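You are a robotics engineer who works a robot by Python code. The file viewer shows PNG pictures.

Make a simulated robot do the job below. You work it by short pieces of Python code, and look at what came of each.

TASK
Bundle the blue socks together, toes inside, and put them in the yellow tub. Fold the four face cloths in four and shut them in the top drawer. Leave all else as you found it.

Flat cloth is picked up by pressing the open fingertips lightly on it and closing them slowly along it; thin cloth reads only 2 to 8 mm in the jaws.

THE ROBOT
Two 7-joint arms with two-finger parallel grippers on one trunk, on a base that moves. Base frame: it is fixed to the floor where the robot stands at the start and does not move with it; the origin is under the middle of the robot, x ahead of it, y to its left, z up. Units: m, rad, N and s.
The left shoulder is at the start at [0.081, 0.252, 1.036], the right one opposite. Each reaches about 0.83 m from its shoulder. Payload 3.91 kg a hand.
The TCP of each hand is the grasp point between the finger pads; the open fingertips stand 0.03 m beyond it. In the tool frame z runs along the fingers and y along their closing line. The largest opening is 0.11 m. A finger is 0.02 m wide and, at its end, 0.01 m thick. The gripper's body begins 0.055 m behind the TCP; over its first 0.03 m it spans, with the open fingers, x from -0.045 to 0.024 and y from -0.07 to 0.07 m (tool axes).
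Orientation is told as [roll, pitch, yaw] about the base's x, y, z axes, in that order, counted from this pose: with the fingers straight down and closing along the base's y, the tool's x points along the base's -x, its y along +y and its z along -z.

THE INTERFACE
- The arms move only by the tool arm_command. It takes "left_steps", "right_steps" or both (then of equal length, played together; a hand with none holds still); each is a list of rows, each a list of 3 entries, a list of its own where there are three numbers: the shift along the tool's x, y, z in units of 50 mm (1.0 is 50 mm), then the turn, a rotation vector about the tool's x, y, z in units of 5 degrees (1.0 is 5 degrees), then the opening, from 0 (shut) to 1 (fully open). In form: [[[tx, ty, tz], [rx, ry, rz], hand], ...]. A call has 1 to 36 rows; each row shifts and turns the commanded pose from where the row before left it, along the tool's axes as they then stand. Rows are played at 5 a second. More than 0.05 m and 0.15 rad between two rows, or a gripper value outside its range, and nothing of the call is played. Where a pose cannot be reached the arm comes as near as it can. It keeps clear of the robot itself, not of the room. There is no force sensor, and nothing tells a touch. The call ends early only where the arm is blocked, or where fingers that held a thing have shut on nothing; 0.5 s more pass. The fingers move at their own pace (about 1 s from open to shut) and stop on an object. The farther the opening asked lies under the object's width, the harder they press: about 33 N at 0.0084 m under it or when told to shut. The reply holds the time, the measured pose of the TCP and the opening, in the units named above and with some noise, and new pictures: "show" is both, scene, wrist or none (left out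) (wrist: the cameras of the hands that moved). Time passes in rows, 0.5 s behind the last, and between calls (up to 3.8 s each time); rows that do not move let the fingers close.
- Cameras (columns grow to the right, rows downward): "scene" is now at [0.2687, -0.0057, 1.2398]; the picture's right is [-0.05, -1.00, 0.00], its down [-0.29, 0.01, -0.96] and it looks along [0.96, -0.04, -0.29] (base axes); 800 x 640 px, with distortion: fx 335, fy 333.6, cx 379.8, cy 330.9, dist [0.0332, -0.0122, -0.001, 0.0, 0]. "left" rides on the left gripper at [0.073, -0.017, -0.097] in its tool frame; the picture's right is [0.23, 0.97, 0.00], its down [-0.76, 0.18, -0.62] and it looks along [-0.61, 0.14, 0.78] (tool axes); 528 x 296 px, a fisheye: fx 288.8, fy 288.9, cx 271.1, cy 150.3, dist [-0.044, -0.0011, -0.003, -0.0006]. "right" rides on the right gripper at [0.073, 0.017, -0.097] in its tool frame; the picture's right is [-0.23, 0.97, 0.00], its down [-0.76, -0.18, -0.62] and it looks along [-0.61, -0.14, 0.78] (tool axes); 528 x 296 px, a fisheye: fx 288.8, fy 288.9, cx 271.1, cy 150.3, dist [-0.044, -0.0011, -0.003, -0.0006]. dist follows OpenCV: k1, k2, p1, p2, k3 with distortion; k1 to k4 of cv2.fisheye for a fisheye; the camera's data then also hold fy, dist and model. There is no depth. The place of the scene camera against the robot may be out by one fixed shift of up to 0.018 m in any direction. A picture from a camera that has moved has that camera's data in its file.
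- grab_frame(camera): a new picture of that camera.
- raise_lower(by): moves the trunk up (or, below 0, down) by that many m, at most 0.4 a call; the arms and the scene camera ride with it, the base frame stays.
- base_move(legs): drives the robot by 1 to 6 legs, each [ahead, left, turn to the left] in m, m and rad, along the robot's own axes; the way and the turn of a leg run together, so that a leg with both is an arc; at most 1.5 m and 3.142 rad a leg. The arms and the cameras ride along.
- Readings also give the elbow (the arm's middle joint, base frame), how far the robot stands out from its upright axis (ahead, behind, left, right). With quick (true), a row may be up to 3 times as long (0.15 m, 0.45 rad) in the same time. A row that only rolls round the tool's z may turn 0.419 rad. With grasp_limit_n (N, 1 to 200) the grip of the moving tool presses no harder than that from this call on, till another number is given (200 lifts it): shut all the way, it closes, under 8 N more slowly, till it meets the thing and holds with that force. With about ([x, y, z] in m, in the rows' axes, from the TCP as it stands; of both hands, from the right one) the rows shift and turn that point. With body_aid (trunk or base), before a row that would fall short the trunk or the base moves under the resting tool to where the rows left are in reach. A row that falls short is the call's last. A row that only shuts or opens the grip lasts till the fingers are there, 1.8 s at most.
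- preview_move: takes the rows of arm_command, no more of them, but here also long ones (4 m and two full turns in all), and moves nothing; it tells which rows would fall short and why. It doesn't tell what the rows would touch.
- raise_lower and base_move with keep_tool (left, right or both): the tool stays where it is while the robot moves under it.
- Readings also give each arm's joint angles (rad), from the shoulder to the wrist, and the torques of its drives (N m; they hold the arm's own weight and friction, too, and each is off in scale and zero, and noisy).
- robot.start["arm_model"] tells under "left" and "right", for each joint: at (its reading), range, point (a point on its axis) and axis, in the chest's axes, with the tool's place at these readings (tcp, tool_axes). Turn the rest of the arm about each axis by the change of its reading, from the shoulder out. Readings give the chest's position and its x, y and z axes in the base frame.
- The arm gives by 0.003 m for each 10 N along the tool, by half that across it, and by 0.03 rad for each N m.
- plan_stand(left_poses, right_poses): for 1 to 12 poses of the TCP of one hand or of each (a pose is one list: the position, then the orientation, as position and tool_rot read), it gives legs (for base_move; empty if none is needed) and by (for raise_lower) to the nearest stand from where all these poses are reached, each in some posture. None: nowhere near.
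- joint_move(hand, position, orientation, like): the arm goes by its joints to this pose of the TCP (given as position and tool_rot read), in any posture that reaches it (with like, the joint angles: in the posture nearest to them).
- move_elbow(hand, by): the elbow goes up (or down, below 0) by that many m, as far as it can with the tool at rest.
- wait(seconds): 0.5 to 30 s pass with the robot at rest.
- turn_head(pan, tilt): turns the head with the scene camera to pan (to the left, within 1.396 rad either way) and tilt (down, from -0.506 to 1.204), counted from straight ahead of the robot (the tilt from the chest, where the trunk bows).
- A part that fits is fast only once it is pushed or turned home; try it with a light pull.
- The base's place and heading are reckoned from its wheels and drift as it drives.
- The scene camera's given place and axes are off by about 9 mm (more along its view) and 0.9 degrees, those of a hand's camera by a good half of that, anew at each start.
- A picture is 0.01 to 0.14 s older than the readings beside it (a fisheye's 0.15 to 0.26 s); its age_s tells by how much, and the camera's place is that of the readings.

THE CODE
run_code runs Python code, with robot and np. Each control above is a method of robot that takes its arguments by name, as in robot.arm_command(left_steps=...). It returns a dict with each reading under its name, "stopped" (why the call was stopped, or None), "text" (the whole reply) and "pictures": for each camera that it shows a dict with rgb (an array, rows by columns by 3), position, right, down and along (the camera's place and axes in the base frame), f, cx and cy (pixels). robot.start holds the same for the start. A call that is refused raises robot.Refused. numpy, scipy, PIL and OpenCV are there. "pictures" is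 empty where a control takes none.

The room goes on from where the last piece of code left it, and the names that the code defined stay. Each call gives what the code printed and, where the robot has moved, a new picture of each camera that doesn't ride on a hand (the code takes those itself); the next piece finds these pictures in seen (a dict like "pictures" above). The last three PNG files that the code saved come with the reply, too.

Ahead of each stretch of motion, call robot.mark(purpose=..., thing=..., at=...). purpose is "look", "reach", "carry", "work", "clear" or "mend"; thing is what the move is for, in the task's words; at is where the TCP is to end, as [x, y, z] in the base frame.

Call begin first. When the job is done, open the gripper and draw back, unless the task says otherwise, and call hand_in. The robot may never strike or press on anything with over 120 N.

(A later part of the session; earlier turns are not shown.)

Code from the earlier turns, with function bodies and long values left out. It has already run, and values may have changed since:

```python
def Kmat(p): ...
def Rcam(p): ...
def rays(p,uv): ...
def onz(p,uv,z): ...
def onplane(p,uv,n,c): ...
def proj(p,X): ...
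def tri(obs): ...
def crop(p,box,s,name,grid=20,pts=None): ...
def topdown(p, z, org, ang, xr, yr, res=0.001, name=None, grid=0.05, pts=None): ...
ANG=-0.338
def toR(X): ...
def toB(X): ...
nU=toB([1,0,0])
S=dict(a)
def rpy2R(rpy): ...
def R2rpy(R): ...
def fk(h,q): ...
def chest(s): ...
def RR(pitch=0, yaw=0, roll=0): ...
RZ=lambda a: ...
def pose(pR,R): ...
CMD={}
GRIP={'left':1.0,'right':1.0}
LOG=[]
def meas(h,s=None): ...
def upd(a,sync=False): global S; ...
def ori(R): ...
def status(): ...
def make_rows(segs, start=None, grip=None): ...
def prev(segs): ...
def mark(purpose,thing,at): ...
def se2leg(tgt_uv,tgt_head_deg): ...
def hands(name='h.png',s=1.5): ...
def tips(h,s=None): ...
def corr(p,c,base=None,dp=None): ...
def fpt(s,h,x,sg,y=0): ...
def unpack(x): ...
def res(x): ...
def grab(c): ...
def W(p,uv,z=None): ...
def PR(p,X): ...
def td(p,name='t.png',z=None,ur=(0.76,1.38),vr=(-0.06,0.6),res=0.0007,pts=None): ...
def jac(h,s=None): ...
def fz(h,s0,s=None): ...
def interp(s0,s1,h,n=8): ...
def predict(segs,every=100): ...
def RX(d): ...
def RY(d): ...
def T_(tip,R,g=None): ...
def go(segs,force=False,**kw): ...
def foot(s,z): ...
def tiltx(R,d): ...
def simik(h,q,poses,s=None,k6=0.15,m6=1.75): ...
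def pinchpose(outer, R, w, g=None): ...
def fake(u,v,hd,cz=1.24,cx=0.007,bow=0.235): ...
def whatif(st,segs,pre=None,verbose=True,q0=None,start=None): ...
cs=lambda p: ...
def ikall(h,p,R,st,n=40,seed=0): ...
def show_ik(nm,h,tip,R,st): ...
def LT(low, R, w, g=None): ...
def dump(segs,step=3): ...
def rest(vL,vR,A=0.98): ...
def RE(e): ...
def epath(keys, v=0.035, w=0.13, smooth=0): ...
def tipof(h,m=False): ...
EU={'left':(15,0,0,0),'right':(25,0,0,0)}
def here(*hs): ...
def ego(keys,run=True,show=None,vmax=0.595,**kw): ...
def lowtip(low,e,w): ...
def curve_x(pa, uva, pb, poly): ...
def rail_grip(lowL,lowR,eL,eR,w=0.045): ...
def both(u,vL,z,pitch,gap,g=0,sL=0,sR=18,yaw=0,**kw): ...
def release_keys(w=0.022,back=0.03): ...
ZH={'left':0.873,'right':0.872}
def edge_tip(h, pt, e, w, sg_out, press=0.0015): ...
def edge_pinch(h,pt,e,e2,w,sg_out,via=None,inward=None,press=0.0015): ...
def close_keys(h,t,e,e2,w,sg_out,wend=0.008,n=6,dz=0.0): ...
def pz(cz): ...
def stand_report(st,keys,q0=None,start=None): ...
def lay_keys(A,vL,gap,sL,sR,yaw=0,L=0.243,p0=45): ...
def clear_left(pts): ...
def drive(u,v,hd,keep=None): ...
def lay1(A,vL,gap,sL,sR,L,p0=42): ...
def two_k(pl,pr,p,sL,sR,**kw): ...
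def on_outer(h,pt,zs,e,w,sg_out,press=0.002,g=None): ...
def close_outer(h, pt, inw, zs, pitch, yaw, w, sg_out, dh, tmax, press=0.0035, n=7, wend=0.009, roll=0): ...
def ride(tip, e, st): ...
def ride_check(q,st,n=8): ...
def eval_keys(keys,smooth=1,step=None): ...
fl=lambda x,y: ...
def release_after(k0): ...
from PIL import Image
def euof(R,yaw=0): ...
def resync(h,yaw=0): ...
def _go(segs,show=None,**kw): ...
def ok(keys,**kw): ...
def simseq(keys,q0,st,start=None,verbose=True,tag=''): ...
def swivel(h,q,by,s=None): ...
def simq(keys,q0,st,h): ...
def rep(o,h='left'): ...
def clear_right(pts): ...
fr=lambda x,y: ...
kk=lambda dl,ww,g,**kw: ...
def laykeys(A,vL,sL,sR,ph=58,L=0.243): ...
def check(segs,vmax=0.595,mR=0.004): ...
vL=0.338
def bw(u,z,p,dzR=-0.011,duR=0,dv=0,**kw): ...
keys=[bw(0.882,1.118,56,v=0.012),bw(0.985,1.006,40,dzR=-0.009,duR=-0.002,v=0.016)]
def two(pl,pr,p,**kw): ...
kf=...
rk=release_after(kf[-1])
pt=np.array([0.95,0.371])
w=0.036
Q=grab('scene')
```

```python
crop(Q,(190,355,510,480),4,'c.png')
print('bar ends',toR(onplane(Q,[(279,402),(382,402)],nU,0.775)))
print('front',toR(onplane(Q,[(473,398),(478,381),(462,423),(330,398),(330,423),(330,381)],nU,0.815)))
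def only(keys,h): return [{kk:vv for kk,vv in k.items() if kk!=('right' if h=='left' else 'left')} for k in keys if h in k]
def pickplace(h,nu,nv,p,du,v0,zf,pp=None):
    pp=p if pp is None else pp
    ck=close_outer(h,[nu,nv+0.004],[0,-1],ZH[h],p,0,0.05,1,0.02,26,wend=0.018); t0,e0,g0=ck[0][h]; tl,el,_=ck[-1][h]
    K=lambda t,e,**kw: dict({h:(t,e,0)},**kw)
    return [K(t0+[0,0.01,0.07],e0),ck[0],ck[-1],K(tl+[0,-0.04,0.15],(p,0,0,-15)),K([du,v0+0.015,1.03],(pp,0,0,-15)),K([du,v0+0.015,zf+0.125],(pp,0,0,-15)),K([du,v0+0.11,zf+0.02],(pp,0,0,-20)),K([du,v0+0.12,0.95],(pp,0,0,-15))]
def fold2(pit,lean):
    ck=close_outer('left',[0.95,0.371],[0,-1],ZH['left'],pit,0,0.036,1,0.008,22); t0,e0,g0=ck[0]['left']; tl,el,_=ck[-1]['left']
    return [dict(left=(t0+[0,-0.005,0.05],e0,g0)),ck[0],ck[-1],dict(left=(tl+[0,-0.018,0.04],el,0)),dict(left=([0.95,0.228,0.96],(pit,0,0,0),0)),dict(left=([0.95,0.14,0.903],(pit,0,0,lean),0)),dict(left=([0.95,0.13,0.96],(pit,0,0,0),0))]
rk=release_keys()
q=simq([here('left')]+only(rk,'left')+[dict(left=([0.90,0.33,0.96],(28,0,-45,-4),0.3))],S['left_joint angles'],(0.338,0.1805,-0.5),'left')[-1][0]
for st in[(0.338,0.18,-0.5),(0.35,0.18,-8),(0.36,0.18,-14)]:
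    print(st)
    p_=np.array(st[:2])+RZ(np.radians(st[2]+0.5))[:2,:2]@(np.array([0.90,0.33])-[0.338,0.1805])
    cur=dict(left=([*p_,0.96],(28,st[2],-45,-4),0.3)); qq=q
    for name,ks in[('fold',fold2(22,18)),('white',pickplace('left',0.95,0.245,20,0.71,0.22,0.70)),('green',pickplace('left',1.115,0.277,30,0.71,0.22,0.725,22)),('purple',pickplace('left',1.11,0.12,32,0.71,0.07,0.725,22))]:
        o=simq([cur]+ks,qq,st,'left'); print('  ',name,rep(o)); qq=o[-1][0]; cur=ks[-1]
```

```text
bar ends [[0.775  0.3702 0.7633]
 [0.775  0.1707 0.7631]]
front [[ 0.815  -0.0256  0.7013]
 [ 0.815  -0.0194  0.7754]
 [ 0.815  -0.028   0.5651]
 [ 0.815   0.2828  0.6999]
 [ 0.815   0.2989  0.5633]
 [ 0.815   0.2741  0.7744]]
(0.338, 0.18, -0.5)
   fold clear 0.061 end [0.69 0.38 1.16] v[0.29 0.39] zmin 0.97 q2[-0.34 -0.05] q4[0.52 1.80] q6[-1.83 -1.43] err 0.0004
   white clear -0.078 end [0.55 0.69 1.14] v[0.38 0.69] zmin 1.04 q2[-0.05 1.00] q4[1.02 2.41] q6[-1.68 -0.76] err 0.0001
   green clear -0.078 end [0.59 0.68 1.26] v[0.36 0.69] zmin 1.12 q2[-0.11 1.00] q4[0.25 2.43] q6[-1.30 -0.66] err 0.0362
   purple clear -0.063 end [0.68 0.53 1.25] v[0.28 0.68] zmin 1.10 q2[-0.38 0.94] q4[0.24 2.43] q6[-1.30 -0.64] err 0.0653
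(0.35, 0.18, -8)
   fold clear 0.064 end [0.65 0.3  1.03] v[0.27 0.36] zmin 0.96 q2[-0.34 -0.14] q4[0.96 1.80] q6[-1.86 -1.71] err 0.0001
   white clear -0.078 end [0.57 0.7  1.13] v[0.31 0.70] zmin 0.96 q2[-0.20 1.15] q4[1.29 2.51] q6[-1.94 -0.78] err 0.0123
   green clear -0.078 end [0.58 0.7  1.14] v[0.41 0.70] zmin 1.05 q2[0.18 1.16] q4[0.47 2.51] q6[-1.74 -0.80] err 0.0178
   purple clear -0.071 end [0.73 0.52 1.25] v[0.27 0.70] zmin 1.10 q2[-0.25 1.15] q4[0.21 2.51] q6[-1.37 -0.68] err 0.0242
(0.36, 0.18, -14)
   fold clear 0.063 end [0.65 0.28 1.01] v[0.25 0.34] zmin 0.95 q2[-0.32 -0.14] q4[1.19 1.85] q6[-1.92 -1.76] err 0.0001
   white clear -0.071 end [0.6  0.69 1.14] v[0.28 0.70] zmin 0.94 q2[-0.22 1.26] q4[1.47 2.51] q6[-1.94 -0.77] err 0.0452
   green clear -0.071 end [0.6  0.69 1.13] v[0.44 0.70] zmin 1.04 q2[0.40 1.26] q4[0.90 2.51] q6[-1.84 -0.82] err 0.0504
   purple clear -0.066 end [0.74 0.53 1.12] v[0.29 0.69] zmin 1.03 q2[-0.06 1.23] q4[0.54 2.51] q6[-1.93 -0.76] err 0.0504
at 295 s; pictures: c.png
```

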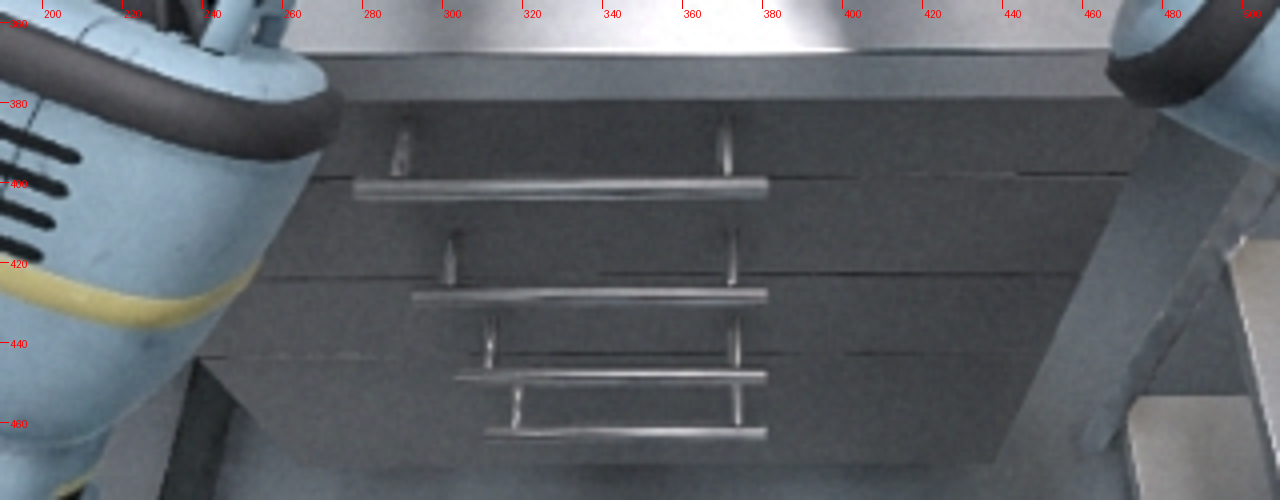

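```python
def pickplace(h,nu,nv,p,du,v0,zf,pp=None,lh=-10,yaw=0):
    pp=p if pp is None else pp
    ck=close_outer(h,[nu,nv+0.004],[0,-1],ZH[h],p,yaw,0.05,1,0.02,24,wend=0.018); t0,e0,g0=ck[0][h]; tl,el,_=ck[-1][h]
    K=lambda t,e,**kw: dict({h:(t,e,0)},**kw)
    return [K(t0+[0,0.01,0.07],e0),ck[0],ck[-1],K(tl+[-0.03,-0.04,0.155],(p,0,0,lh)),K([0.80,v0+0.03,1.03],(pp,0,0,lh)),K([du-0.015,v0+0.015,1.0],(pp,0,0,lh)),K([du-0.015,v0+0.015,zf+0.125],(pp,0,0,lh)),K([du+0.01,v0+0.11,zf+0.02],(pp,0,0,-15)),K([du,v0+0.10,0.86],(pp,0,0,-5)),K([0.80,v0+0.10,0.96],(pp,0,0,-5))]
stA=(0.338,0.1805,-0.5)
o=simq([dict(left=([0.90,0.33,0.96],(28,0,-45,-4),0.3))]+fold2(28,14),q,stA,'left'); print('fold',rep(o)); qf=o[-1][0]
for st in[(0.36,0.18,-8),(0.36,0.17,-14)]:
    print(st)
    p_=np.array(st[:2])+RZ(np.radians(st[2]+0.5))[:2,:2]@(np.array([0.95,0.13])-[0.338,0.1805])
    cur=dict(left=([*p_,0.96],(28,st[2],0,0),0.3)); qq=qf
    for name,ks in[('green',pickplace('left',1.11,0.277,35,0.71,0.03,0.715,15)),('purple',pickplace('left',1.105,0.12,38,0.71,0.03,0.74,15))]:
        o=simq([cur]+ks,qq,st,'left'); print('  ',name,rep(o)); print('     ',[int(1000*clear_left(x[1])) for x in o][::2]); qq=o[-1][0]; cur=ks[-1]
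for st in[stA,(0.35,0.18,8)]:
    print(st); cur=here('right'); qq=S['right_joint angles']
    for name,ks in[('white',pickplace('right',0.95,0.245,30,0.71,0.19,0.715,15)),('orange',pickplace('right',0.91,0.10,15,0.71,0.19,0.74,15))]:
        o=simq([cur]+ks,qq,st,'right'); print('  ',name,rep(o,'right'),'%.3f'%min(clear_right(x[1]) for x in o)); qq=o[-1][0]; cur=ks[-1]
seenc=set()
for l in LOG:
    c,Rc=chest(l); b=l['robot x, y, heading']; d=RZ(-b[2])@(c-[b[0],b[1],0]); key=round(c[2],2)
    if key not in seenc: seenc.add(key); print('chest',np.round(d,3),'bow %.2f'%np.arcsin(-Rc[2,0]),l['stands out'])
```

```text
fold clear 0.065 end [0.64 0.34 1.06] v[0.30 0.39] zmin 0.96 q2[-0.34 -0.13] q4[0.83 1.80] q6[-1.83 -1.53] err 0.0001
(0.36, 0.18, -8)
   green clear 0.039 end [0.74 0.46 1.14] v[0.30 0.49] zmin 1.03 q2[-0.21 0.40] q4[0.83 2.01] q6[-1.94 -0.97] err 0.0001
      [60, 60, 58, 54, 51, 52, 53, 54, 54, 56, 57, 59, 60, 60, 60, 60, 60, 60, 59, 56, 49, 38, 43, 50, 50, 50]
   purple clear 0.040 end [0.75 0.46 1.16] v[0.31 0.49] zmin 1.05 q2[-0.13 0.41] q4[0.29 2.01] q6[-1.72 -0.56] err 0.0002
      [50, 49, 49, 51, 55, 59, 60, 60, 60, 60, 60, 60, 59, 57, 57, 58, 60, 59, 59, 53, 45, 43, 51, 50, 49]
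(0.36, 0.17, -14)
   green clear 0.061 end [0.77 0.46 1.15] v[0.25 0.49] zmin 1.02 q2[-0.21 0.52] q4[1.05 2.11] q6[-1.94 -1.04] err 0.0001
      [72, 72, 72, 72, 70, 67, 67, 68, 69, 70, 72, 72, 72, 72, 72, 72, 72, 72, 72, 72, 72, 67, 60, 65, 68, 67, 67]
   purple clear 0.062 end [0.77 0.46 1.17] v[0.34 0.49] zmin 1.06 q2[0.14 0.53] q4[0.79 2.11] q6[-1.74 -0.61] err 0.0000
      [67, 66, 66, 67, 70, 72, 72, 72, 72, 72, 72, 72, 72, 72, 72, 72, 72, 72, 72, 71, 65, 64, 69, 68, 67]
(0.338, 0.1805, -0.5)
   white clear 0.000 end [0.66 0.02 1.11] v[-0.15 0.08] zmin 1.00 q2[-0.39 0.29] q4[0.51 1.90] q6[-1.90 -1.28] err 0.0168 0.050
   orange clear 0.000 end [0.66 0.02 1.12] v[-0.20 0.05] zmin 1.01 q2[-0.31 0.47] q4[1.05 1.90] q6[-1.86 -1.48] err 0.0142 0.059
(0.35, 0.18, 8)
   white clear 0.000 end [0.59 0.1  1.01] v[-0.17 0.10] zmin 0.93 q2[-0.40 0.46] q4[0.93 2.05] q6[-2.01 -1.35] err 0.1135 0.051
   orange clear 0.000 end [0.59 0.1  1.01] v[0.04 0.10] zmin 0.93 q2[-0.40 -0.22] q4[1.19 2.05] q6[-2.01 -1.80] err 0.1135 0.060
chest [ 0.061 -0.002  1.047] bow 0.59 [0.61, 0.32, 0.51, 0.58]
chest [ 0.003 -0.002  1.24 ] bow 0.24 [0.67, 0.28, 0.37, 0.55]
at 295 s; pictures: none, as the robot has not moved
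```

```python
def pull(hv,d,p0=55,p1=20,s0=10,s1=10,roll=90,h='right'):
    ks=[]
    for f in np.linspace(0,1,5):
        e=(p0+(p1-p0)*f,0,roll,0); e=(e[0],0,roll,s0+(s1-s0)*f); ks.append({h:(np.array([0.775-d*f,hv,0.763])+0.012*RE(e)[:,2],e,0)})
    return ks
for st in[(0.355,0.175,-12),(0.355,0.17,-16)]:
    print(st)
    p_=np.array(st[:2])+RZ(np.radians(st[2]+0.5))[:2,:2]@(np.array([0.90,0.33])-[0.338,0.1805])
    cur=dict(left=([*p_,0.96],(28,st[2],-45,-4),0.3)); 
    for up in(0,0.15):
      qq=q
      o=simq([cur]+fold2(22,18),qq,st,'left'); print('   fold',rep(o)); qq=o[-1][0]; c2=fold2(22,18)[-1]
      if up: qq,el_=swivel('left',qq,up,fake(*st)); print('   elbow up',el_)
      for name,ks in[('white',pickplace('left',0.95,0.245,18,0.71,0.16,0.715,10)),('orange',pickplace('left',0.91,0.10,15,0.71,0.02,0.715,12)),('green',pickplace('left',1.11,0.277,28,0.71,0.16,0.74,10)),('purple',pickplace('left',1.105,0.12,32,0.71,0.02,0.74,15))]:
        o=simq([c2]+ks,qq,st,'left'); print('  ',name,rep(o)); qq=o[-1][0]; c2=ks[-1]
    for s0,s1,p1 in[(0,0,20),(0,0,0),(15,15,20),(25,25,30)]:
        ks=[dict(right=([0.80,0.05,0.98],(45,st[2],90,12),0.3)),dict(right=([0.72,0.23,0.82],(55,0,90,s0),0.3))]+pull(0.23,0.22,55,p1,s0,s1)
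        o=simq(ks,S['right_joint angles'],st,'right'); print('   pull',s0,p1,rep(o,'right'),'%.3f'%min(clear_right(x[1]) for x in o),np.round(o[-1][1][5],2))
```

```text
(0.355, 0.175, -12)
   fold clear 0.067 end [0.65 0.28 1.01] v[0.25 0.35] zmin 0.95 q2[-0.32 -0.14] q4[1.13 1.82] q6[-1.90 -1.75] err 0.0002
   white clear -0.037 end [0.71 0.58 1.15] v[0.29 0.61] zmin 0.95 q2[-0.21 0.87] q4[1.42 2.35] q6[-1.94 -0.99] err 0.0000
   orange clear 0.009 end [0.75 0.45 1.15] v[0.36 0.58] zmin 1.04 q2[0.12 0.81] q4[1.42 2.14] q6[-1.75 -1.09] err 0.0000
   green clear -0.020 end [0.72 0.58 1.19] v[0.45 0.61] zmin 1.09 q2[0.39 0.88] q4[0.79 2.35] q6[-1.62 -0.79] err 0.0001
   purple clear 0.010 end [0.76 0.45 1.2 ] v[0.31 0.58] zmin 1.08 q2[-0.01 0.83] q4[0.39 2.14] q6[-1.60 -0.66] err 0.0001
   fold clear 0.067 end [0.65 0.28 1.01] v[0.25 0.35] zmin 0.95 q2[-0.32 -0.14] q4[1.13 1.82] q6[-1.90 -1.75] err 0.0002
   elbow up [0.7594 0.4191 1.1645]
   white clear -0.025 end [0.71 0.58 1.17] v[0.42 0.61] zmin 1.07 q2[0.31 0.86] q4[1.42 2.35] q6[-1.68 -0.95] err 0.0001
   orange clear 0.009 end [0.76 0.45 1.18] v[0.36 0.58] zmin 1.06 q2[0.13 0.83] q4[1.42 2.14] q6[-1.65 -1.02] err 0.0000
   green clear -0.010 end [0.72 0.58 1.21] v[0.45 0.60] zmin 1.11 q2[0.40 0.86] q4[0.79 2.35] q6[-1.51 -0.75] err 0.0001
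   purple clear 0.013 end [0.77 0.44 1.24] v[0.31 0.58] zmin 1.11 q2[-0.01 0.83] q4[0.39 2.14] q6[-1.47 -0.64] err 0.0002
   pull 0 20 clear 0.000 end [ 0.41 -0.07  0.91] v[-0.21 -0.05] zmin 0.91 q2[-0.10 0.35] q4[1.31 2.18] q6[-1.73 -1.23] err 0.0000 0.029 [0.48 0.23 0.96]
   pull 0 0 clear 0.000 end [ 0.43 -0.05  0.92] v[-0.21 -0.05] zmin 0.92 q2[-0.10 0.35] q4[1.31 2.18] q6[-1.84 -1.23] err 0.0000 0.029 [0.55 0.23 0.97]
   pull 15 20 clear 0.000 end [ 0.41 -0.12  0.91] v[-0.21 -0.10] zmin 0.91 q2[0.05 0.35] q4[1.44 2.18] q6[-1.64 -0.92] err 0.0000 0.020 [0.49 0.18 0.95]
   pull 25 30 clear 0.000 end [ 0.38 -0.16  0.91] v[-0.21 -0.12] zmin 0.91 q2[0.12 0.35] q4[1.46 2.18] q6[-1.64 -0.68] err 0.0000 0.020 [0.46 0.14 0.93]
(0.355, 0.17, -16)
   fold clear 0.076 end [0.64 0.26 1.  ] v[0.24 0.33] zmin 0.95 q2[-0.30 -0.14] q4[1.25 1.87] q6[-1.92 -1.78] err 0.0001
   white clear -0.022 end [0.72 0.58 1.15] v[0.27 0.61] zmin 0.95 q2[-0.22 0.96] q4[1.52 2.42] q6[-1.94 -0.97] err 0.0002
   orange clear 0.018 end [0.77 0.45 1.16] v[0.35 0.58] zmin 1.04 q2[0.20 0.92] q4[1.52 2.21] q6[-1.77 -1.09] err 0.0000
   green clear -0.006 end [0.73 0.59 1.19] v[0.45 0.61] zmin 1.10 q2[0.49 0.97] q4[0.95 2.42] q6[-1.62 -0.77] err 0.0000
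   purple clear 0.020 end [0.78 0.44 1.2 ] v[0.33 0.59] zmin 1.08 q2[0.16 0.94] q4[0.71 2.21] q6[-1.62 -0.67] err 0.0001
   fold clear 0.076 end [0.64 0.26 1.  ] v[0.24 0.33] zmin 0.95 q2[-0.30 -0.14] q4[1.25 1.87] q6[-1.92 -1.78] err 0.0001
   elbow up [0.6283 0.2413 1.004 ]
   white clear -0.022 end [0.72 0.58 1.15] v[0.25 0.61] zmin 0.95 q2[-0.28 0.96] q4[1.52 2.42] q6[-1.94 -0.97] err 0.0000
   orange clear 0.018 end [0.77 0.45 1.16] v[0.35 0.58] zmin 1.04 q2[0.20 0.92] q4[1.52 2.21] q6[-1.77 -1.09] err 0.0000
   green clear -0.006 end [0.73 0.59 1.19] v[0.45 0.61] zmin 1.10 q2[0.49 0.97] q4[0.95 2.42] q6[-1.62 -0.77] err 0.0000
   purple clear 0.020 end [0.78 0.44 1.2 ] v[0.33 0.59] zmin 1.08 q2[0.16 0.94] q4[0.71 2.21] q6[-1.62 -0.67] err 0.0001
   pull 0 20 clear 0.000 end [ 0.4  -0.07  0.92] v[-0.20 -0.05] zmin 0.92 q2[-0.16 0.24] q4[1.25 2.11] q6[-1.71 -1.19] err 0.0000 0.035 [0.48 0.23 0.96]
   pull 0 0 clear 0.000 end [ 0.42 -0.05  0.92] v[-0.20 -0.05] zmin 0.92 q2[-0.16 0.24] q4[1.25 2.11] q6[-1.82 -1.19] err 0.0000 0.035 [0.55 0.23 0.97]
   pull 15 20 clear 0.000 end [ 0.4  -0.12  0.92] v[-0.20 -0.09] zmin 0.92 q2[-0.01 0.24] q4[1.38 2.11] q6[-1.67 -0.89] err 0.0000 0.027 [0.49 0.18 0.95]
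   pull 25 30 clear 0.000 end [ 0.38 -0.15  0.92] v[-0.20 -0.11] zmin 0.92 q2[0.06 0.25] q4[1.40 2.11] q6[-1.67 -0.65] err 0.0000 0.027 [0.46 0.14 0.93]
at 295 s; pictures: none, as the robot has not moved
```

```python
def pickplace(h,nu,nv,p,du,v0,zf,pp=None,lh=-8,le=-8,yaw=0):
    pp=p if pp is None else pp
    ck=close_outer(h,[nu,nv+0.004],[0,-1],ZH[h],p,yaw,0.05,1,0.02,24,wend=0.018); t0,e0,g0=ck[0][h]; tl,el,_=ck[-1][h]
    K=lambda t,e,**kw: dict({h:(t,e,0)},**kw)
    return [K(t0+[0,0.005,0.06],e0),ck[0],ck[-1],K(tl+[-0.02,-0.05,0.145],(p,0,0,lh)),K([0.80,v0+0.02,1.02],(pp,0,0,lh)),K([du-0.015,v0+0.012,0.99],(pp,0,0,lh)),K([du-0.015,v0+0.012,zf+0.125],(pp,0,0,lh)),K([du,v0+0.105,zf+0.025],(pp,0,0,le)),K([du,v0+0.09,0.86],(pp,0,0,3)),K([0.80,v0+0.09,0.96],(pp,0,0,0))]
for st in[(0.355,0.17,-12),(0.355,0.14,-10),(0.355,0.12,-6),(0.36,0.14,-16)]:
    print(st)
    p_=np.array(st[:2])+RZ(np.radians(st[2]+0.5))[:2,:2]@(np.array([0.90,0.33])-[0.338,0.1805])
    cur=dict(left=([*p_,0.96],(28,st[2],-45,-4),0.3)); qq=q
    o=simq([cur]+fold2(22,18),qq,st,'left'); print('   fold',rep(o)); qq=o[-1][0]; c2=fold2(22,18)[-1]
    for name,ks in[('white',pickplace('left',0.95,0.245,12,0.715,0.145,0.715,3,-5,-5)),('orange',pickplace('left',0.91,0.10,8,0.715,0.145,0.74,3,-5,-5)),('green',pickplace('left',1.11,0.277,26,0.715,0.01,0.715,15,-10,-15)),('purple',pickplace('left',1.105,0.12,30,0.715,0.01,0.74,15,-10,-15))]:
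        o=simq([c2]+ks,qq,st,'left'); print('  ',name,rep(o)); print('     ',[int(1000*clear_left(x[1])) for x in o][::2]); qq=o[-1][0]; c2=ks[-1]
```

```text
(0.355, 0.17, -12)
   fold clear 0.072 end [0.64 0.28 1.01] v[0.25 0.34] zmin 0.95 q2[-0.32 -0.14] q4[1.15 1.82] q6[-1.90 -1.75] err 0.0002
   white clear 0.009 end [0.73 0.54 1.15] v[0.28 0.56] zmin 0.97 q2[-0.21 0.72] q4[1.44 2.19] q6[-1.94 -1.23] err 0.0001
      [71, 71, 71, 71, 71, 71, 71, 68, 64, 61, 61, 60, 58, 56, 38, 8, 24, 39, 38, 41]
   orange clear 0.009 end [0.73 0.54 1.16] v[0.32 0.56] zmin 1.07 q2[0.03 0.74] q4[1.17 2.19] q6[-1.75 -1.12] err 0.0000
      [41, 52, 60, 65, 66, 66, 69, 71, 71, 71, 64, 60, 61, 59, 57, 38, 9, 29, 39, 40]
   green clear 0.034 end [0.76 0.41 1.17] v[0.35 0.55] zmin 1.05 q2[0.10 0.72] q4[0.75 1.99] q6[-1.69 -0.85] err 0.0001
      [41, 35, 35, 42, 52, 60, 62, 63, 62, 64, 65, 64, 65, 68, 71, 71, 71, 71, 71, 71, 65, 64, 69, 71, 70]
   purple clear 0.063 end [0.76 0.41 1.19] v[0.27 0.46] zmin 1.07 q2[-0.13 0.41] q4[0.28 1.95] q6[-1.65 -0.70] err 0.0002
      [69, 67, 66, 67, 70, 71, 71, 71, 71, 71, 71, 71, 71, 71, 71, 71, 71, 71, 71, 66, 66, 71, 71, 69]
(0.355, 0.14, -10)
   fold clear 0.100 end [0.64 0.26 1.01] v[0.24 0.32] zmin 0.96 q2[-0.31 -0.13] q4[1.21 1.81] q6[-1.89 -1.75] err 0.0001
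   white clear 0.003 end [0.71 0.53 1.15] v[0.26 0.56] zmin 0.97 q2[-0.21 0.77] q4[1.47 2.23] q6[-1.94 -1.21] err 0.0001
      [100, 100, 100, 100, 100, 100, 99, 93, 85, 80, 77, 77, 74, 71, 35, 3, 20, 39, 42, 47]
   orange clear 0.007 end [0.71 0.53 1.16] v[0.32 0.56] zmin 1.07 q2[0.07 0.79] q4[1.24 2.23] q6[-1.75 -1.14] err 0.0000
      [47, 66, 78, 87, 89, 90, 93, 98, 100, 95, 85, 76, 78, 75, 73, 37, 7, 27, 41, 45]
   green clear 0.043 end [0.75 0.41 1.16] v[0.35 0.54] zmin 1.05 q2[0.15 0.74] q4[0.68 2.02] q6[-1.70 -0.87] err 0.0001
      [47, 43, 45, 54, 73, 82, 86, 89, 86, 89, 89, 88, 89, 92, 95, 98, 100, 99, 99, 95, 85, 83, 93, 94, 93]
   purple clear 0.080 end [0.75 0.41 1.18] v[0.27 0.46] zmin 1.07 q2[-0.06 0.47] q4[0.36 2.02] q6[-1.65 -0.72] err 0.0002
      [93, 91, 90, 91, 95, 100, 100, 100, 100, 100, 100, 100, 98, 97, 97, 99, 100, 99, 96, 86, 86, 96, 94, 93]
(0.355, 0.12, -6)
   fold clear 0.120 end [0.63 0.26 1.01] v[0.23 0.32] zmin 0.96 q2[-0.31 -0.13] q4[1.17 1.80] q6[-1.87 -1.73] err 0.0001
   white clear -0.020 end [0.69 0.52 1.15] v[0.26 0.55] zmin 0.98 q2[-0.21 0.75] q4[1.39 2.22] q6[-1.94 -1.22] err 0.0001
      [119, 119, 117, 116, 117, 118, 114, 104, 97, 88, 82, 79, 69, 58, 14, -20, 0, 26, 37, 44]
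   orange clear -0.016 end [0.69 0.53 1.15] v[0.31 0.56] zmin 1.07 q2[0.03 0.78] q4[1.21 2.22] q6[-1.75 -1.15] err 0.0000
      [44, 68, 87, 99, 101, 102, 106, 113, 119, 110, 94, 81, 81, 75, 65, 19, -16, 12, 34, 40]
   green clear 0.042 end [0.73 0.41 1.16] v[0.35 0.53] zmin 1.05 q2[0.15 0.70] q4[0.42 2.03] q6[-1.69 -0.89] err 0.0001
      [44, 42, 47, 62, 85, 99, 105, 109, 101, 103, 101, 99, 99, 103, 108, 112, 114, 113, 113, 106, 90, 88, 101, 105, 103]
   purple clear 0.087 end [0.74 0.41 1.2 ] v[0.25 0.46] zmin 1.09 q2[-0.17 0.45] q4[0.19 2.03] q6[-1.64 -0.72] err 0.0082
      [103, 100, 100, 103, 111, 118, 119, 119, 119, 119, 119, 116, 113, 111, 111, 112, 114, 114, 109, 96, 96, 110, 106, 104]
(0.36, 0.14, -16)
   fold clear 0.105 end [0.63 0.23 0.99] v[0.22 0.30] zmin 0.95 q2[-0.30 -0.12] q4[1.38 1.90] q6[-1.94 -1.80] err 0.0001
   white clear 0.105 end [0.55 0.22 0.96] v[0.19 0.35] zmin 0.90 q2[-0.40 -0.11] q4[1.55 2.23] q6[-2.01 -1.77] err 0.1429
      [105, 105, 105, 105, 105, 105, 105, 105, 105, 105, 105, 105, 105, 105, 105, 105, 105, 105, 105, 105]
   orange clear 0.023 end [0.73 0.54 1.16] v[0.20 0.56] zmin 0.96 q2[-0.40 0.91] q4[1.41 2.34] q6[-2.01 -1.24] err 0.0983
      [105, 105, 105, 105, 105, 105, 105, 105, 105, 105, 99, 93, 95, 91, 88, 54, 23, 44, 55, 56]
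   green clear 0.050 end [0.78 0.41 1.16] v[0.33 0.55] zmin 1.05 q2[0.24 0.91] q4[0.97 2.12] q6[-1.76 -0.85] err 0.0001
      [57, 50, 50, 57, 72, 88, 92, 93, 94, 97, 98, 98, 99, 102, 105, 105, 105, 105, 105, 105, 99, 98, 103, 105, 104]
   purple clear 0.096 end [0.78 0.41 1.18] v[0.31 0.46] zmin 1.07 q2[0.19 0.57] q4[0.82 2.11] q6[-1.69 -0.73] err 0.0001
      [103, 101, 100, 100, 102, 105, 105, 105, 105, 105, 105, 105, 105, 105, 105, 105, 105, 105, 105, 100, 100, 105, 105, 103]
at 295 s; pictures: none, as the robot has not moved
```

```python
rk=release_keys()
keys=rk+[dict(left=([0.875,0.335,0.945],(32,0,-65,-2),0.3),right=([0.86,0.11,0.96],(42,0,90,12),0.3),v=0.025),dict(left=([0.92,0.345,0.96],(26,0,-20,-6),0.327),right=([0.80,0.03,0.98],(48,0,90,14),0.33),v=0.035)]
eval_keys(keys,smooth=0)
if ok(keys):
    mark('clear','white face cloth',[0.91,0.348,0.987])
    ego(keys,vmax=0.616); status()
PL,PRr=hands(); Q=grab('scene'); crop(Q,(250,240,450,360),5,'c.png'); td(Q,ur=(0.80,1.10),vr=(0.05,0.42),res=0.0004)
```

```text
clear [26, 27, 28, 26, 23, 21, 34, 48, 60, 64, 68, 70, 71, 71, 71, 70, 70]
left 17 rows; elbow end [0.5708 0.3632 0.9803] vmax 0.443 zmin 0.926 wrist [0.824  0.368  1.1566] q [ 0.82 -0.21  0.01  1.69 -0.11 -1.82 -0.36] err 0.0000
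right 17 rows; elbow end [ 0.5111 -0.2855  1.0251] vmax -0.144 zmin 1.001 wrist [ 0.6413 -0.0232  1.1228] q [ 0.77  0.76 -0.83  2.35  0.35 -1.35 -0.54] err 0.0001
17 rows: every row is in reach
t 298.8 base [0.3381 0.1805] head -0.5 chest [0.3453 0.1808 1.2395] bow 0.24 out [0.6, 0.28, 0.32, 0.54] trunk [-0.488, 0.027]
left [0.9062 0.3483 0.9871] fing [ 0.44 -0.11 -0.89] close [0.35 0.94 0.06] w 0.0357 elb [0.5703 0.3615 0.98  ] q [ 0.82 -0.22  0.02  1.7  -0.12 -1.82 -0.36] cmd-meas [ 0.0007 -0.0002 -0.0003]
right [0.7774 0.0227 1.    ] fing [ 0.72  0.25 -0.65] close [-0.67 -0.01 -0.74] w 0.036 elb [ 0.5106 -0.286   1.0249] q [ 0.77  0.76 -0.83  2.35  0.36 -1.35 -0.55] cmd-meas [ 0.001   0.0001 -0.0005]
at 299 s; pictures: scene, h.png, c.png, t.png
```

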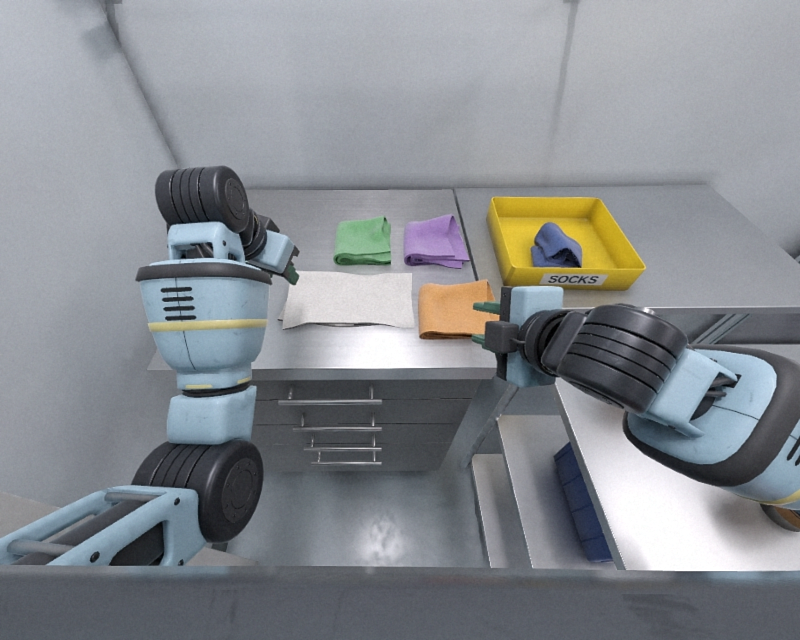

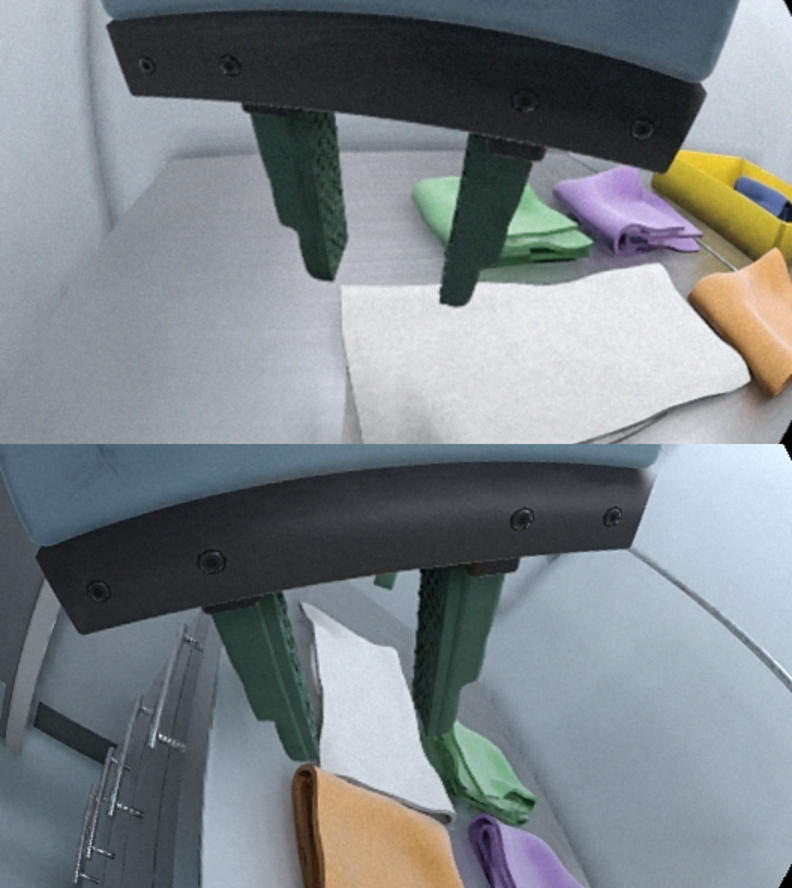

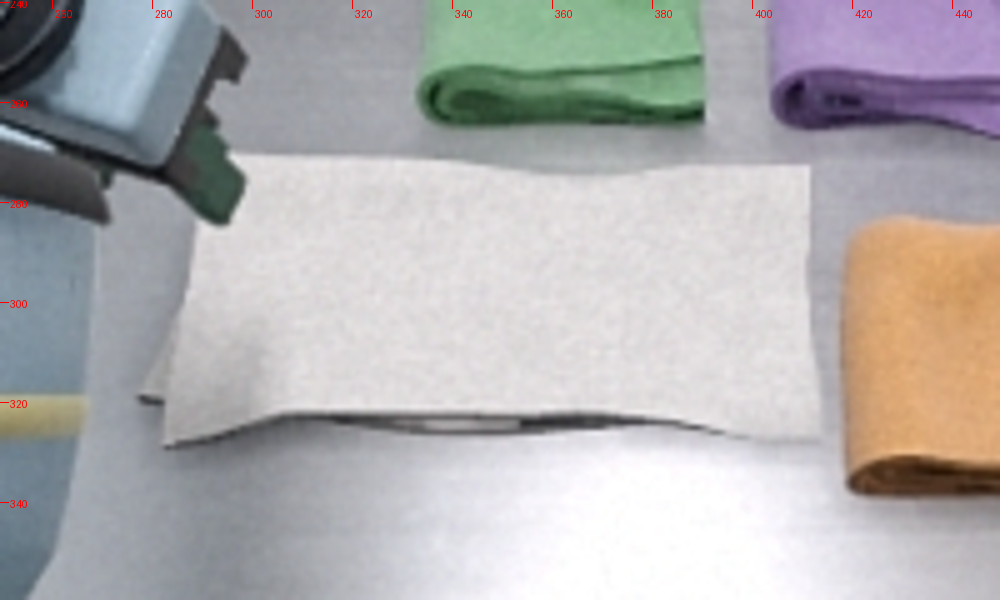

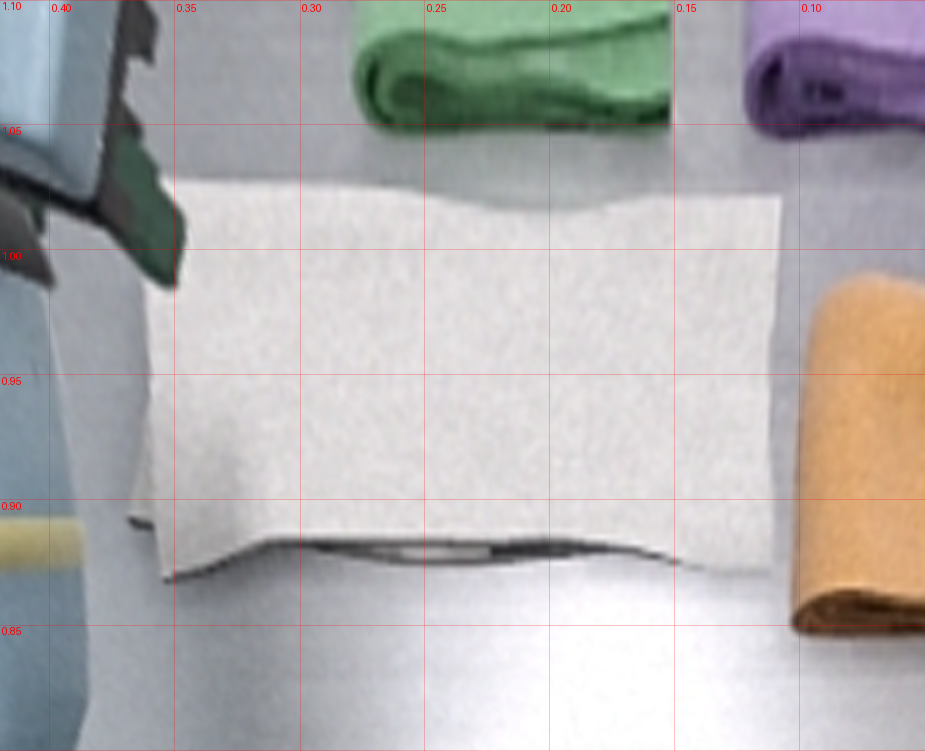

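```python
Image.fromarray(PRr['rgb'][::-1,::-1]).crop((40,100,170,296)).resize((650,980),Image.BICUBIC).save('r.png')
for a_,b_ in(((152,746),(381.5,401.5)),((185,625),(278,401.5))):
    r=tri([(PRr,fr(*a_)),(Q,b_)]); print(toR(r[0]),r[1])
r=tri([(PRr,fr(185,747)),(Q,(371,384))]); print('foot',toR(r[0]),r[1])
def pv(keys):
    sg=ego(keys,run=False); rows,traj=make_rows(sg); n=len(next(iter(rows.values())))
    if n>36:
        sg=ego([dict(k,v=0.09,w=0.3,n=1) for k in keys],run=False); rows,traj=make_rows([dict(s,v=1,w=1,n=1) for s in sg]); n=len(next(iter(rows.values())))
    t=robot.preview_move(**{h+'_steps':r for h,r in rows.items()}); print(n,'rows:',t['text'][:330]); return t,traj
for pit,lean in((22,18),(28,14),(30,10)):
    pv(fold2(pit,lean)[:-1])
for d,p1,s1 in((0.22,20,10),(0.22,0,10),(0.26,10,10),(0.30,0,10),(0.22,40,25)):
    ks=[dict(right=([0.72,0.21,0.85],(55,0,90,10),0.3))]+pull(0.23,d,55,p1,10,s1)
    print(d,p1,s1); pv(ks)
```

```text
[0.7799 0.1725 0.7661] [0.0048, 0.0048]
[0.7815 0.374  0.7619] [0.0043, 0.0043]
foot [0.815  0.1927 0.7649] [0.0013, 0.0013]
16 rows: left hand would fall short: row 16 (row 16: the arm would meet the robot's body; short by 0.006 m and 0.017 rad; the last pose is in reach with the trunk moved by -0.1 m; with body_aid the robot looks for a place from which the rows are in reach)
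16 rows: every row is in reach
16 rows: every row is in reach
0.22 20 10
19 rows: every row is in reach
0.22 0 10
19 rows: every row is in reach
0.26 10 10
19 rows: every row is in reach
0.3 0 10
23 rows: every row is in reach
0.22 40 25
19 rows: every row is in reach
at 299 s; pictures: scene, r.png
```

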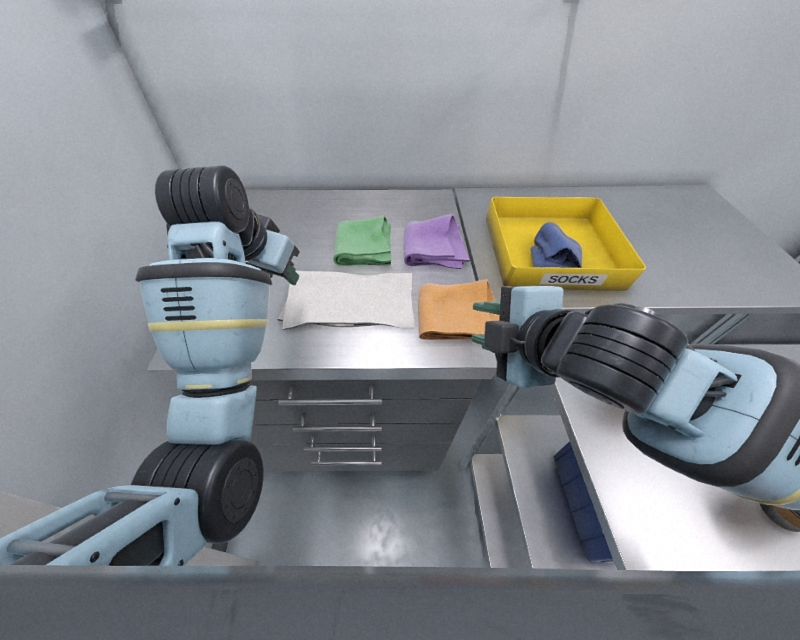

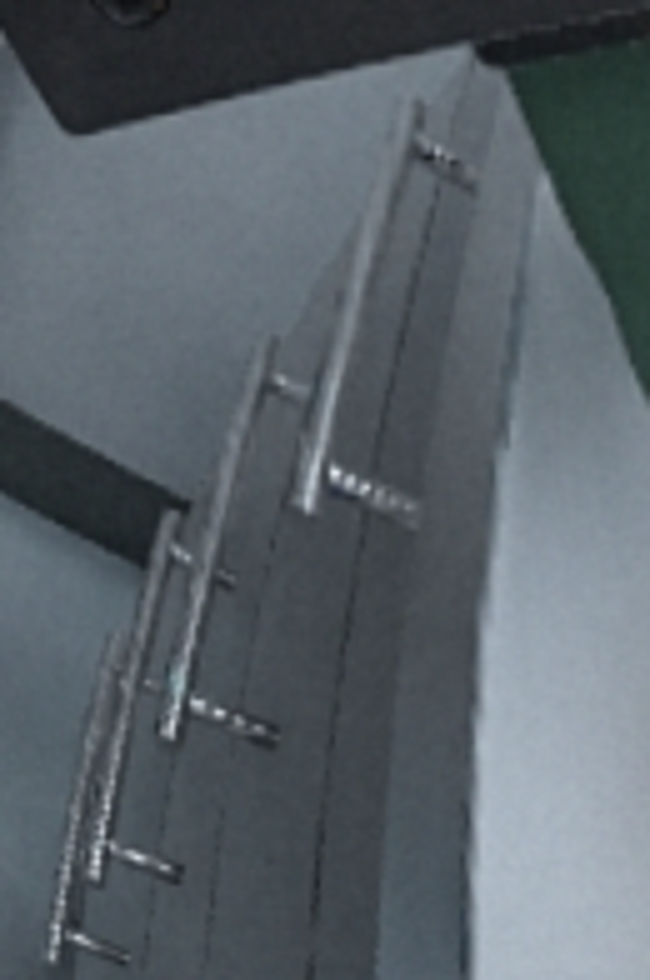

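```python
def pv1(h,tip,e,via=()):
    sg=[dict({h:T_(t_,RE(e_),0)},v=1,w=1,n=2) for t_,e_ in list(via)]+[dict({h:T_(tip,RE(e),0)},v=1,w=1,n=3)]
    rows,traj=make_rows(sg); t=robot.preview_move(**{h+'_steps':r for h,r in rows.items()}); return t['text'][:150]
for z in(0.82,0.74,0.67):
    for u in(0.50,0.46,0.42,0.39,0.36,0.33):
        print(z,u,pv1('right',[u,0.22,z],(0,0,90,45),via=[([0.65,0.2,0.85],(30,0,90,25)),([0.56,0.22,z],(0,0,90,45))]))
```

```text
0.82 0.5 every row is in reach
0.82 0.46 every row is in reach
0.82 0.42 right hand would fall short: row 7 (row 7: the arm would meet the robot's body; short by 0.031 m and 0.0 rad; no clear posture reaches the last pose f
0.82 0.39 right hand would fall short: row 6, 7 (row 6: the arm would meet the robot's body; short by 0.005 m and 0.0 rad; no clear posture reaches the last pos
0.82 0.36 right hand would fall short: row 6, 7 (row 6: the arm would meet the robot's body; short by 0.033 m and 0.0 rad; no clear posture reaches the last pos
0.82 0.33 right hand would fall short: row 6, 7 (row 6: the arm would meet the robot's body; short by 0.044 m and 0.0 rad; no clear posture reaches the last pos
0.74 0.5 every row is in reach
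0.74 0.46 every row is in reach
0.74 0.42 right hand would fall short: row 7 (row 7: the arm would meet the robot's body; short by 0.01 m and 0.0 rad; no clear posture reaches the last pose fr
0.74 0.39 right hand would fall short: row 7 (row 7: the arm would meet the robot's body; short by 0.038 m and 0.0 rad; no clear posture reaches the last pose f
0.74 0.36 right hand would fall short: row 7 (row 7: the arm would meet the robot's body; short by 0.067 m and 0.0 rad; no clear posture reaches the last pose f
0.74 0.33 right hand would fall short: row 6, 7 (row 6: the arm would meet the robot's body; short by 0.019 m and 0.0 rad; no clear posture reaches the last pos
0.67 0.5 every row is in reach
0.67 0.46 every row is in reach
0.67 0.42 every row is in reach
0.67 0.39 every row is in reach
0.67 0.36 right hand would fall short: row 7 (row 7: the arm would meet the robot's body; short by 0.032 m and 0.0 rad; no clear posture reaches the last pose f
0.67 0.33 right hand would fall short: row 7 (row 7: the arm would meet the robot's body; short by 0.066 m and 0.0 rad; no clear posture reaches the last pose f
at 299 s; pictures: scene
```

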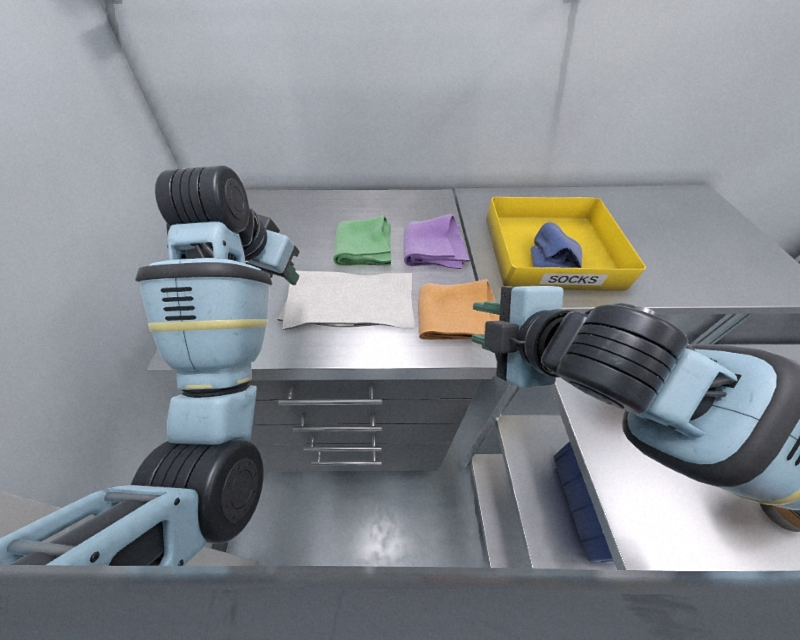

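```python
qL=np.array(S['left_joint angles']); qR=np.array(S['right_joint angles'])
def ridden(h,st):
    b=S['robot x, y, heading']; b0=toR(b[:2]); h0=np.degrees(b[2]-ANG); t=tipof(h)
    p=np.array([st[0],st[1],0])+RZ(np.radians(st[2]-h0))@(t-[b0[0],b0[1],0]); e=EU[h]; return {h:(p,(e[0],e[1]+st[2]-h0,e[2],e[3]),GRIP[h])}
def fold2(pit,lean,u=0.94):
    ck=close_outer('left',[u,0.365],[0,-1],ZH['left'],pit,0,0.036,1,0.008,22); t0,e0,g0=ck[0]['left']; tl,el,_=ck[-1]['left']
    return [dict(left=(t0+[0,-0.005,0.05],e0,g0)),ck[0],ck[-1],dict(left=(tl+[0,-0.018,0.04],el,0)),dict(left=([u,0.222,0.96],(pit,0,0,0),0)),dict(left=([u,0.134,0.903],(pit,0,0,lean),0)),dict(left=([u,0.12,0.96],(pit,0,0,0),0))]
oA=simq([here('left')]+fold2(28,14),qL,stA,'left')
for st in[(0.40,0.18,0),(0.43,0.18,0),(0.43,0.18,-6),(0.43,0.18,6)]:
    print(st)
    o=simq([ridden('left',st)]+fold2(20,18),qL,st,'left'); print('   fold',rep(o)); qq=o[-1][0]; c2=fold2(20,18)[-1]
    for name,ks in[('white',pickplace('left',0.945,0.24,14,0.70,0.17,0.715,10,-10,-15)),('green',pickplace('left',1.115,0.277,20,0.70,0.17,0.74,12,-10,-15)),('purple',pickplace('left',1.11,0.12,25,0.70,0.02,0.715,15,-10,-15)),('orange',pickplace('left',0.91,0.10,12,0.70,0.02,0.74,12,-10,-15))]:
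        o=simq([c2]+ks,qq,st,'left'); print('  ',name,rep(o)); qq=o[-1][0]; c2=ks[-1]
    ks=[ridden('right',st),dict(right=([0.73,0.21,0.86],(55,0,90,15),0.3))]+pull(0.22,0.23,55,0,15,15)
    o=simq(ks,qR,st,'right'); print('   pull',rep(o,'right'),'%.3f'%min(clear_right(x[1]) for x in o),np.round(o[-1][1][5],2))
```

```text
(0.4, 0.18, 0)
   fold clear 0.053 end [0.69 0.35 1.05] v[0.30 0.38] zmin 0.95 q2[-0.33 -0.15] q4[1.02 1.76] q6[-1.95 -1.76] err 0.0001
   white clear -0.054 end [0.72 0.56 1.14] v[0.35 0.62] zmin 0.98 q2[-0.17 0.70] q4[1.33 2.34] q6[-1.94 -1.05] err 0.0001
   green clear -0.040 end [0.72 0.57 1.17] v[0.37 0.62] zmin 1.07 q2[-0.10 0.71] q4[0.11 2.36] q6[-1.70 -0.96] err 0.0067
   purple clear 0.015 end [0.76 0.42 1.21] v[0.27 0.57] zmin 1.08 q2[-0.40 0.51] q4[0.28 2.09] q6[-1.61 -0.75] err 0.0306
   orange clear 0.045 end [0.76 0.41 1.23] v[0.35 0.45] zmin 1.10 q2[-0.16 0.15] q4[1.20 1.91] q6[-1.49 -0.95] err 0.0000
   pull clear 0.000 end [ 0.45 -0.12  0.91] v[-0.28 -0.12] zmin 0.91 q2[0.23 0.75] q4[1.70 2.37] q6[-1.61 -1.07] err 0.0001 -0.007 [0.54 0.17 0.96]
(0.43, 0.18, 0)
   fold clear 0.047 end [0.75 0.39 1.08] v[0.31 0.46] zmin 0.94 q2[-0.39 0.16] q4[1.17 1.89] q6[-1.93 -1.80] err 0.0001
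   white clear -0.028 end [0.75 0.57 1.16] v[0.39 0.62] zmin 1.01 q2[-0.03 0.70] q4[1.46 2.41] q6[-1.89 -1.05] err 0.0001
   green clear -0.019 end [0.76 0.57 1.18] v[0.44 0.62] zmin 1.08 q2[0.10 0.69] q4[0.72 2.43] q6[-1.69 -0.95] err 0.0001
   purple clear 0.027 end [0.79 0.41 1.23] v[0.29 0.57] zmin 1.09 q2[-0.34 0.52] q4[0.19 2.19] q6[-1.58 -0.77] err 0.0118
   orange clear 0.048 end [0.79 0.41 1.24] v[0.34 0.46] zmin 1.11 q2[-0.19 0.18] q4[1.33 1.97] q6[-1.46 -0.92] err 0.0000
   pull clear 0.000 end [ 0.46 -0.12  0.9 ] v[-0.28 -0.12] zmin 0.90 q2[0.24 0.75] q4[1.75 2.39] q6[-1.61 -1.11] err 0.0001 -0.012 [0.54 0.17 0.96]
(0.43, 0.18, -6)
   fold clear 0.054 end [0.78 0.41 1.09] v[0.29 0.48] zmin 0.93 q2[-0.40 0.32] q4[1.31 1.99] q6[-1.96 -1.78] err 0.0001
   white clear -0.004 end [0.78 0.57 1.16] v[0.41 0.62] zmin 1.04 q2[0.13 0.77] q4[1.58 2.46] q6[-1.84 -1.05] err 0.0058
   green clear 0.007 end [0.78 0.57 1.19] v[0.46 0.61] zmin 1.09 q2[0.30 0.76] q4[0.97 2.48] q6[-1.69 -0.92] err 0.0056
   purple clear 0.042 end [0.82 0.41 1.22] v[0.31 0.57] zmin 1.08 q2[-0.17 0.63] q4[0.68 2.27] q6[-1.60 -0.78] err 0.0001
   orange clear 0.054 end [0.82 0.4  1.24] v[0.33 0.47] zmin 1.11 q2[-0.12 0.31] q4[1.45 2.03] q6[-1.51 -0.94] err 0.0000
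   pull clear 0.000 end [ 0.44 -0.12  0.9 ] v[-0.30 -0.12] zmin 0.90 q2[0.21 0.75] q4[1.70 2.38] q6[-1.62 -1.05] err 0.0001 -0.008 [0.54 0.17 0.96]
(0.43, 0.18, 6)
   fold clear 0.048 end [0.72 0.38 1.07] v[0.32 0.42] zmin 0.94 q2[-0.33 -0.04] q4[1.03 1.78] q6[-1.92 -1.75] err 0.0001
   white clear -0.050 end [0.72 0.56 1.15] v[0.38 0.62] zmin 1.01 q2[-0.18 0.62] q4[1.34 2.34] q6[-1.92 -1.05] err 0.0001
   green clear -0.034 end [0.73 0.57 1.18] v[0.38 0.62] zmin 1.07 q2[-0.17 0.61] q4[0.19 2.36] q6[-1.68 -0.95] err 0.0023
   purple clear 0.018 end [0.76 0.42 1.2 ] v[0.31 0.57] zmin 1.07 q2[-0.40 0.41] q4[0.41 2.10] q6[-1.59 -0.76] err 0.0489
   orange clear 0.043 end [0.76 0.42 1.21] v[0.35 0.46] zmin 1.09 q2[-0.26 0.07] q4[1.21 1.91] q6[-1.52 -0.98] err 0.0000
   pull clear 0.000 end [ 0.48 -0.13  0.91] v[-0.26 -0.13] zmin 0.91 q2[0.26 0.75] q4[1.79 2.40] q6[-1.60 -1.18] err 0.0001 -0.013 [0.54 0.17 0.96]
at 299 s; pictures: none, as the robot has not moved
```

```python
pt=np.array([0.938,0.3655]); w=0.036; pit=27
ck=close_outer('left',pt,[0,-1],ZH['left'],pit,0,w,1,0.009,23)
t0,e0,g0=ck[0]['left']; tl,el,_=ck[-1]['left']
ap=[dict(left=(t0+[0,0,0.04],e0,g0),v=0.02),dict(left=(t0+[0,0,0.012],e0,g0),v=0.015)]
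if ok(ap+ck):
    mark('reach','white face cloth',t0+[-0.013,0,0.027])
    ego(ap,smooth=1,vmax=0.6); s0=dict(S)
    ego([dict(ck[0],v=0.006)],vmax=0.6); print('touch N',round(fz('left',s0),1),meas('left')[0]-CMD['left'][0])
    hands()
```

```text
16 rows: every row is in reach
touch N 8.7 [-0.0006 -0.0003  0.0045]
at 301 s; pictures: scene, h.png
```

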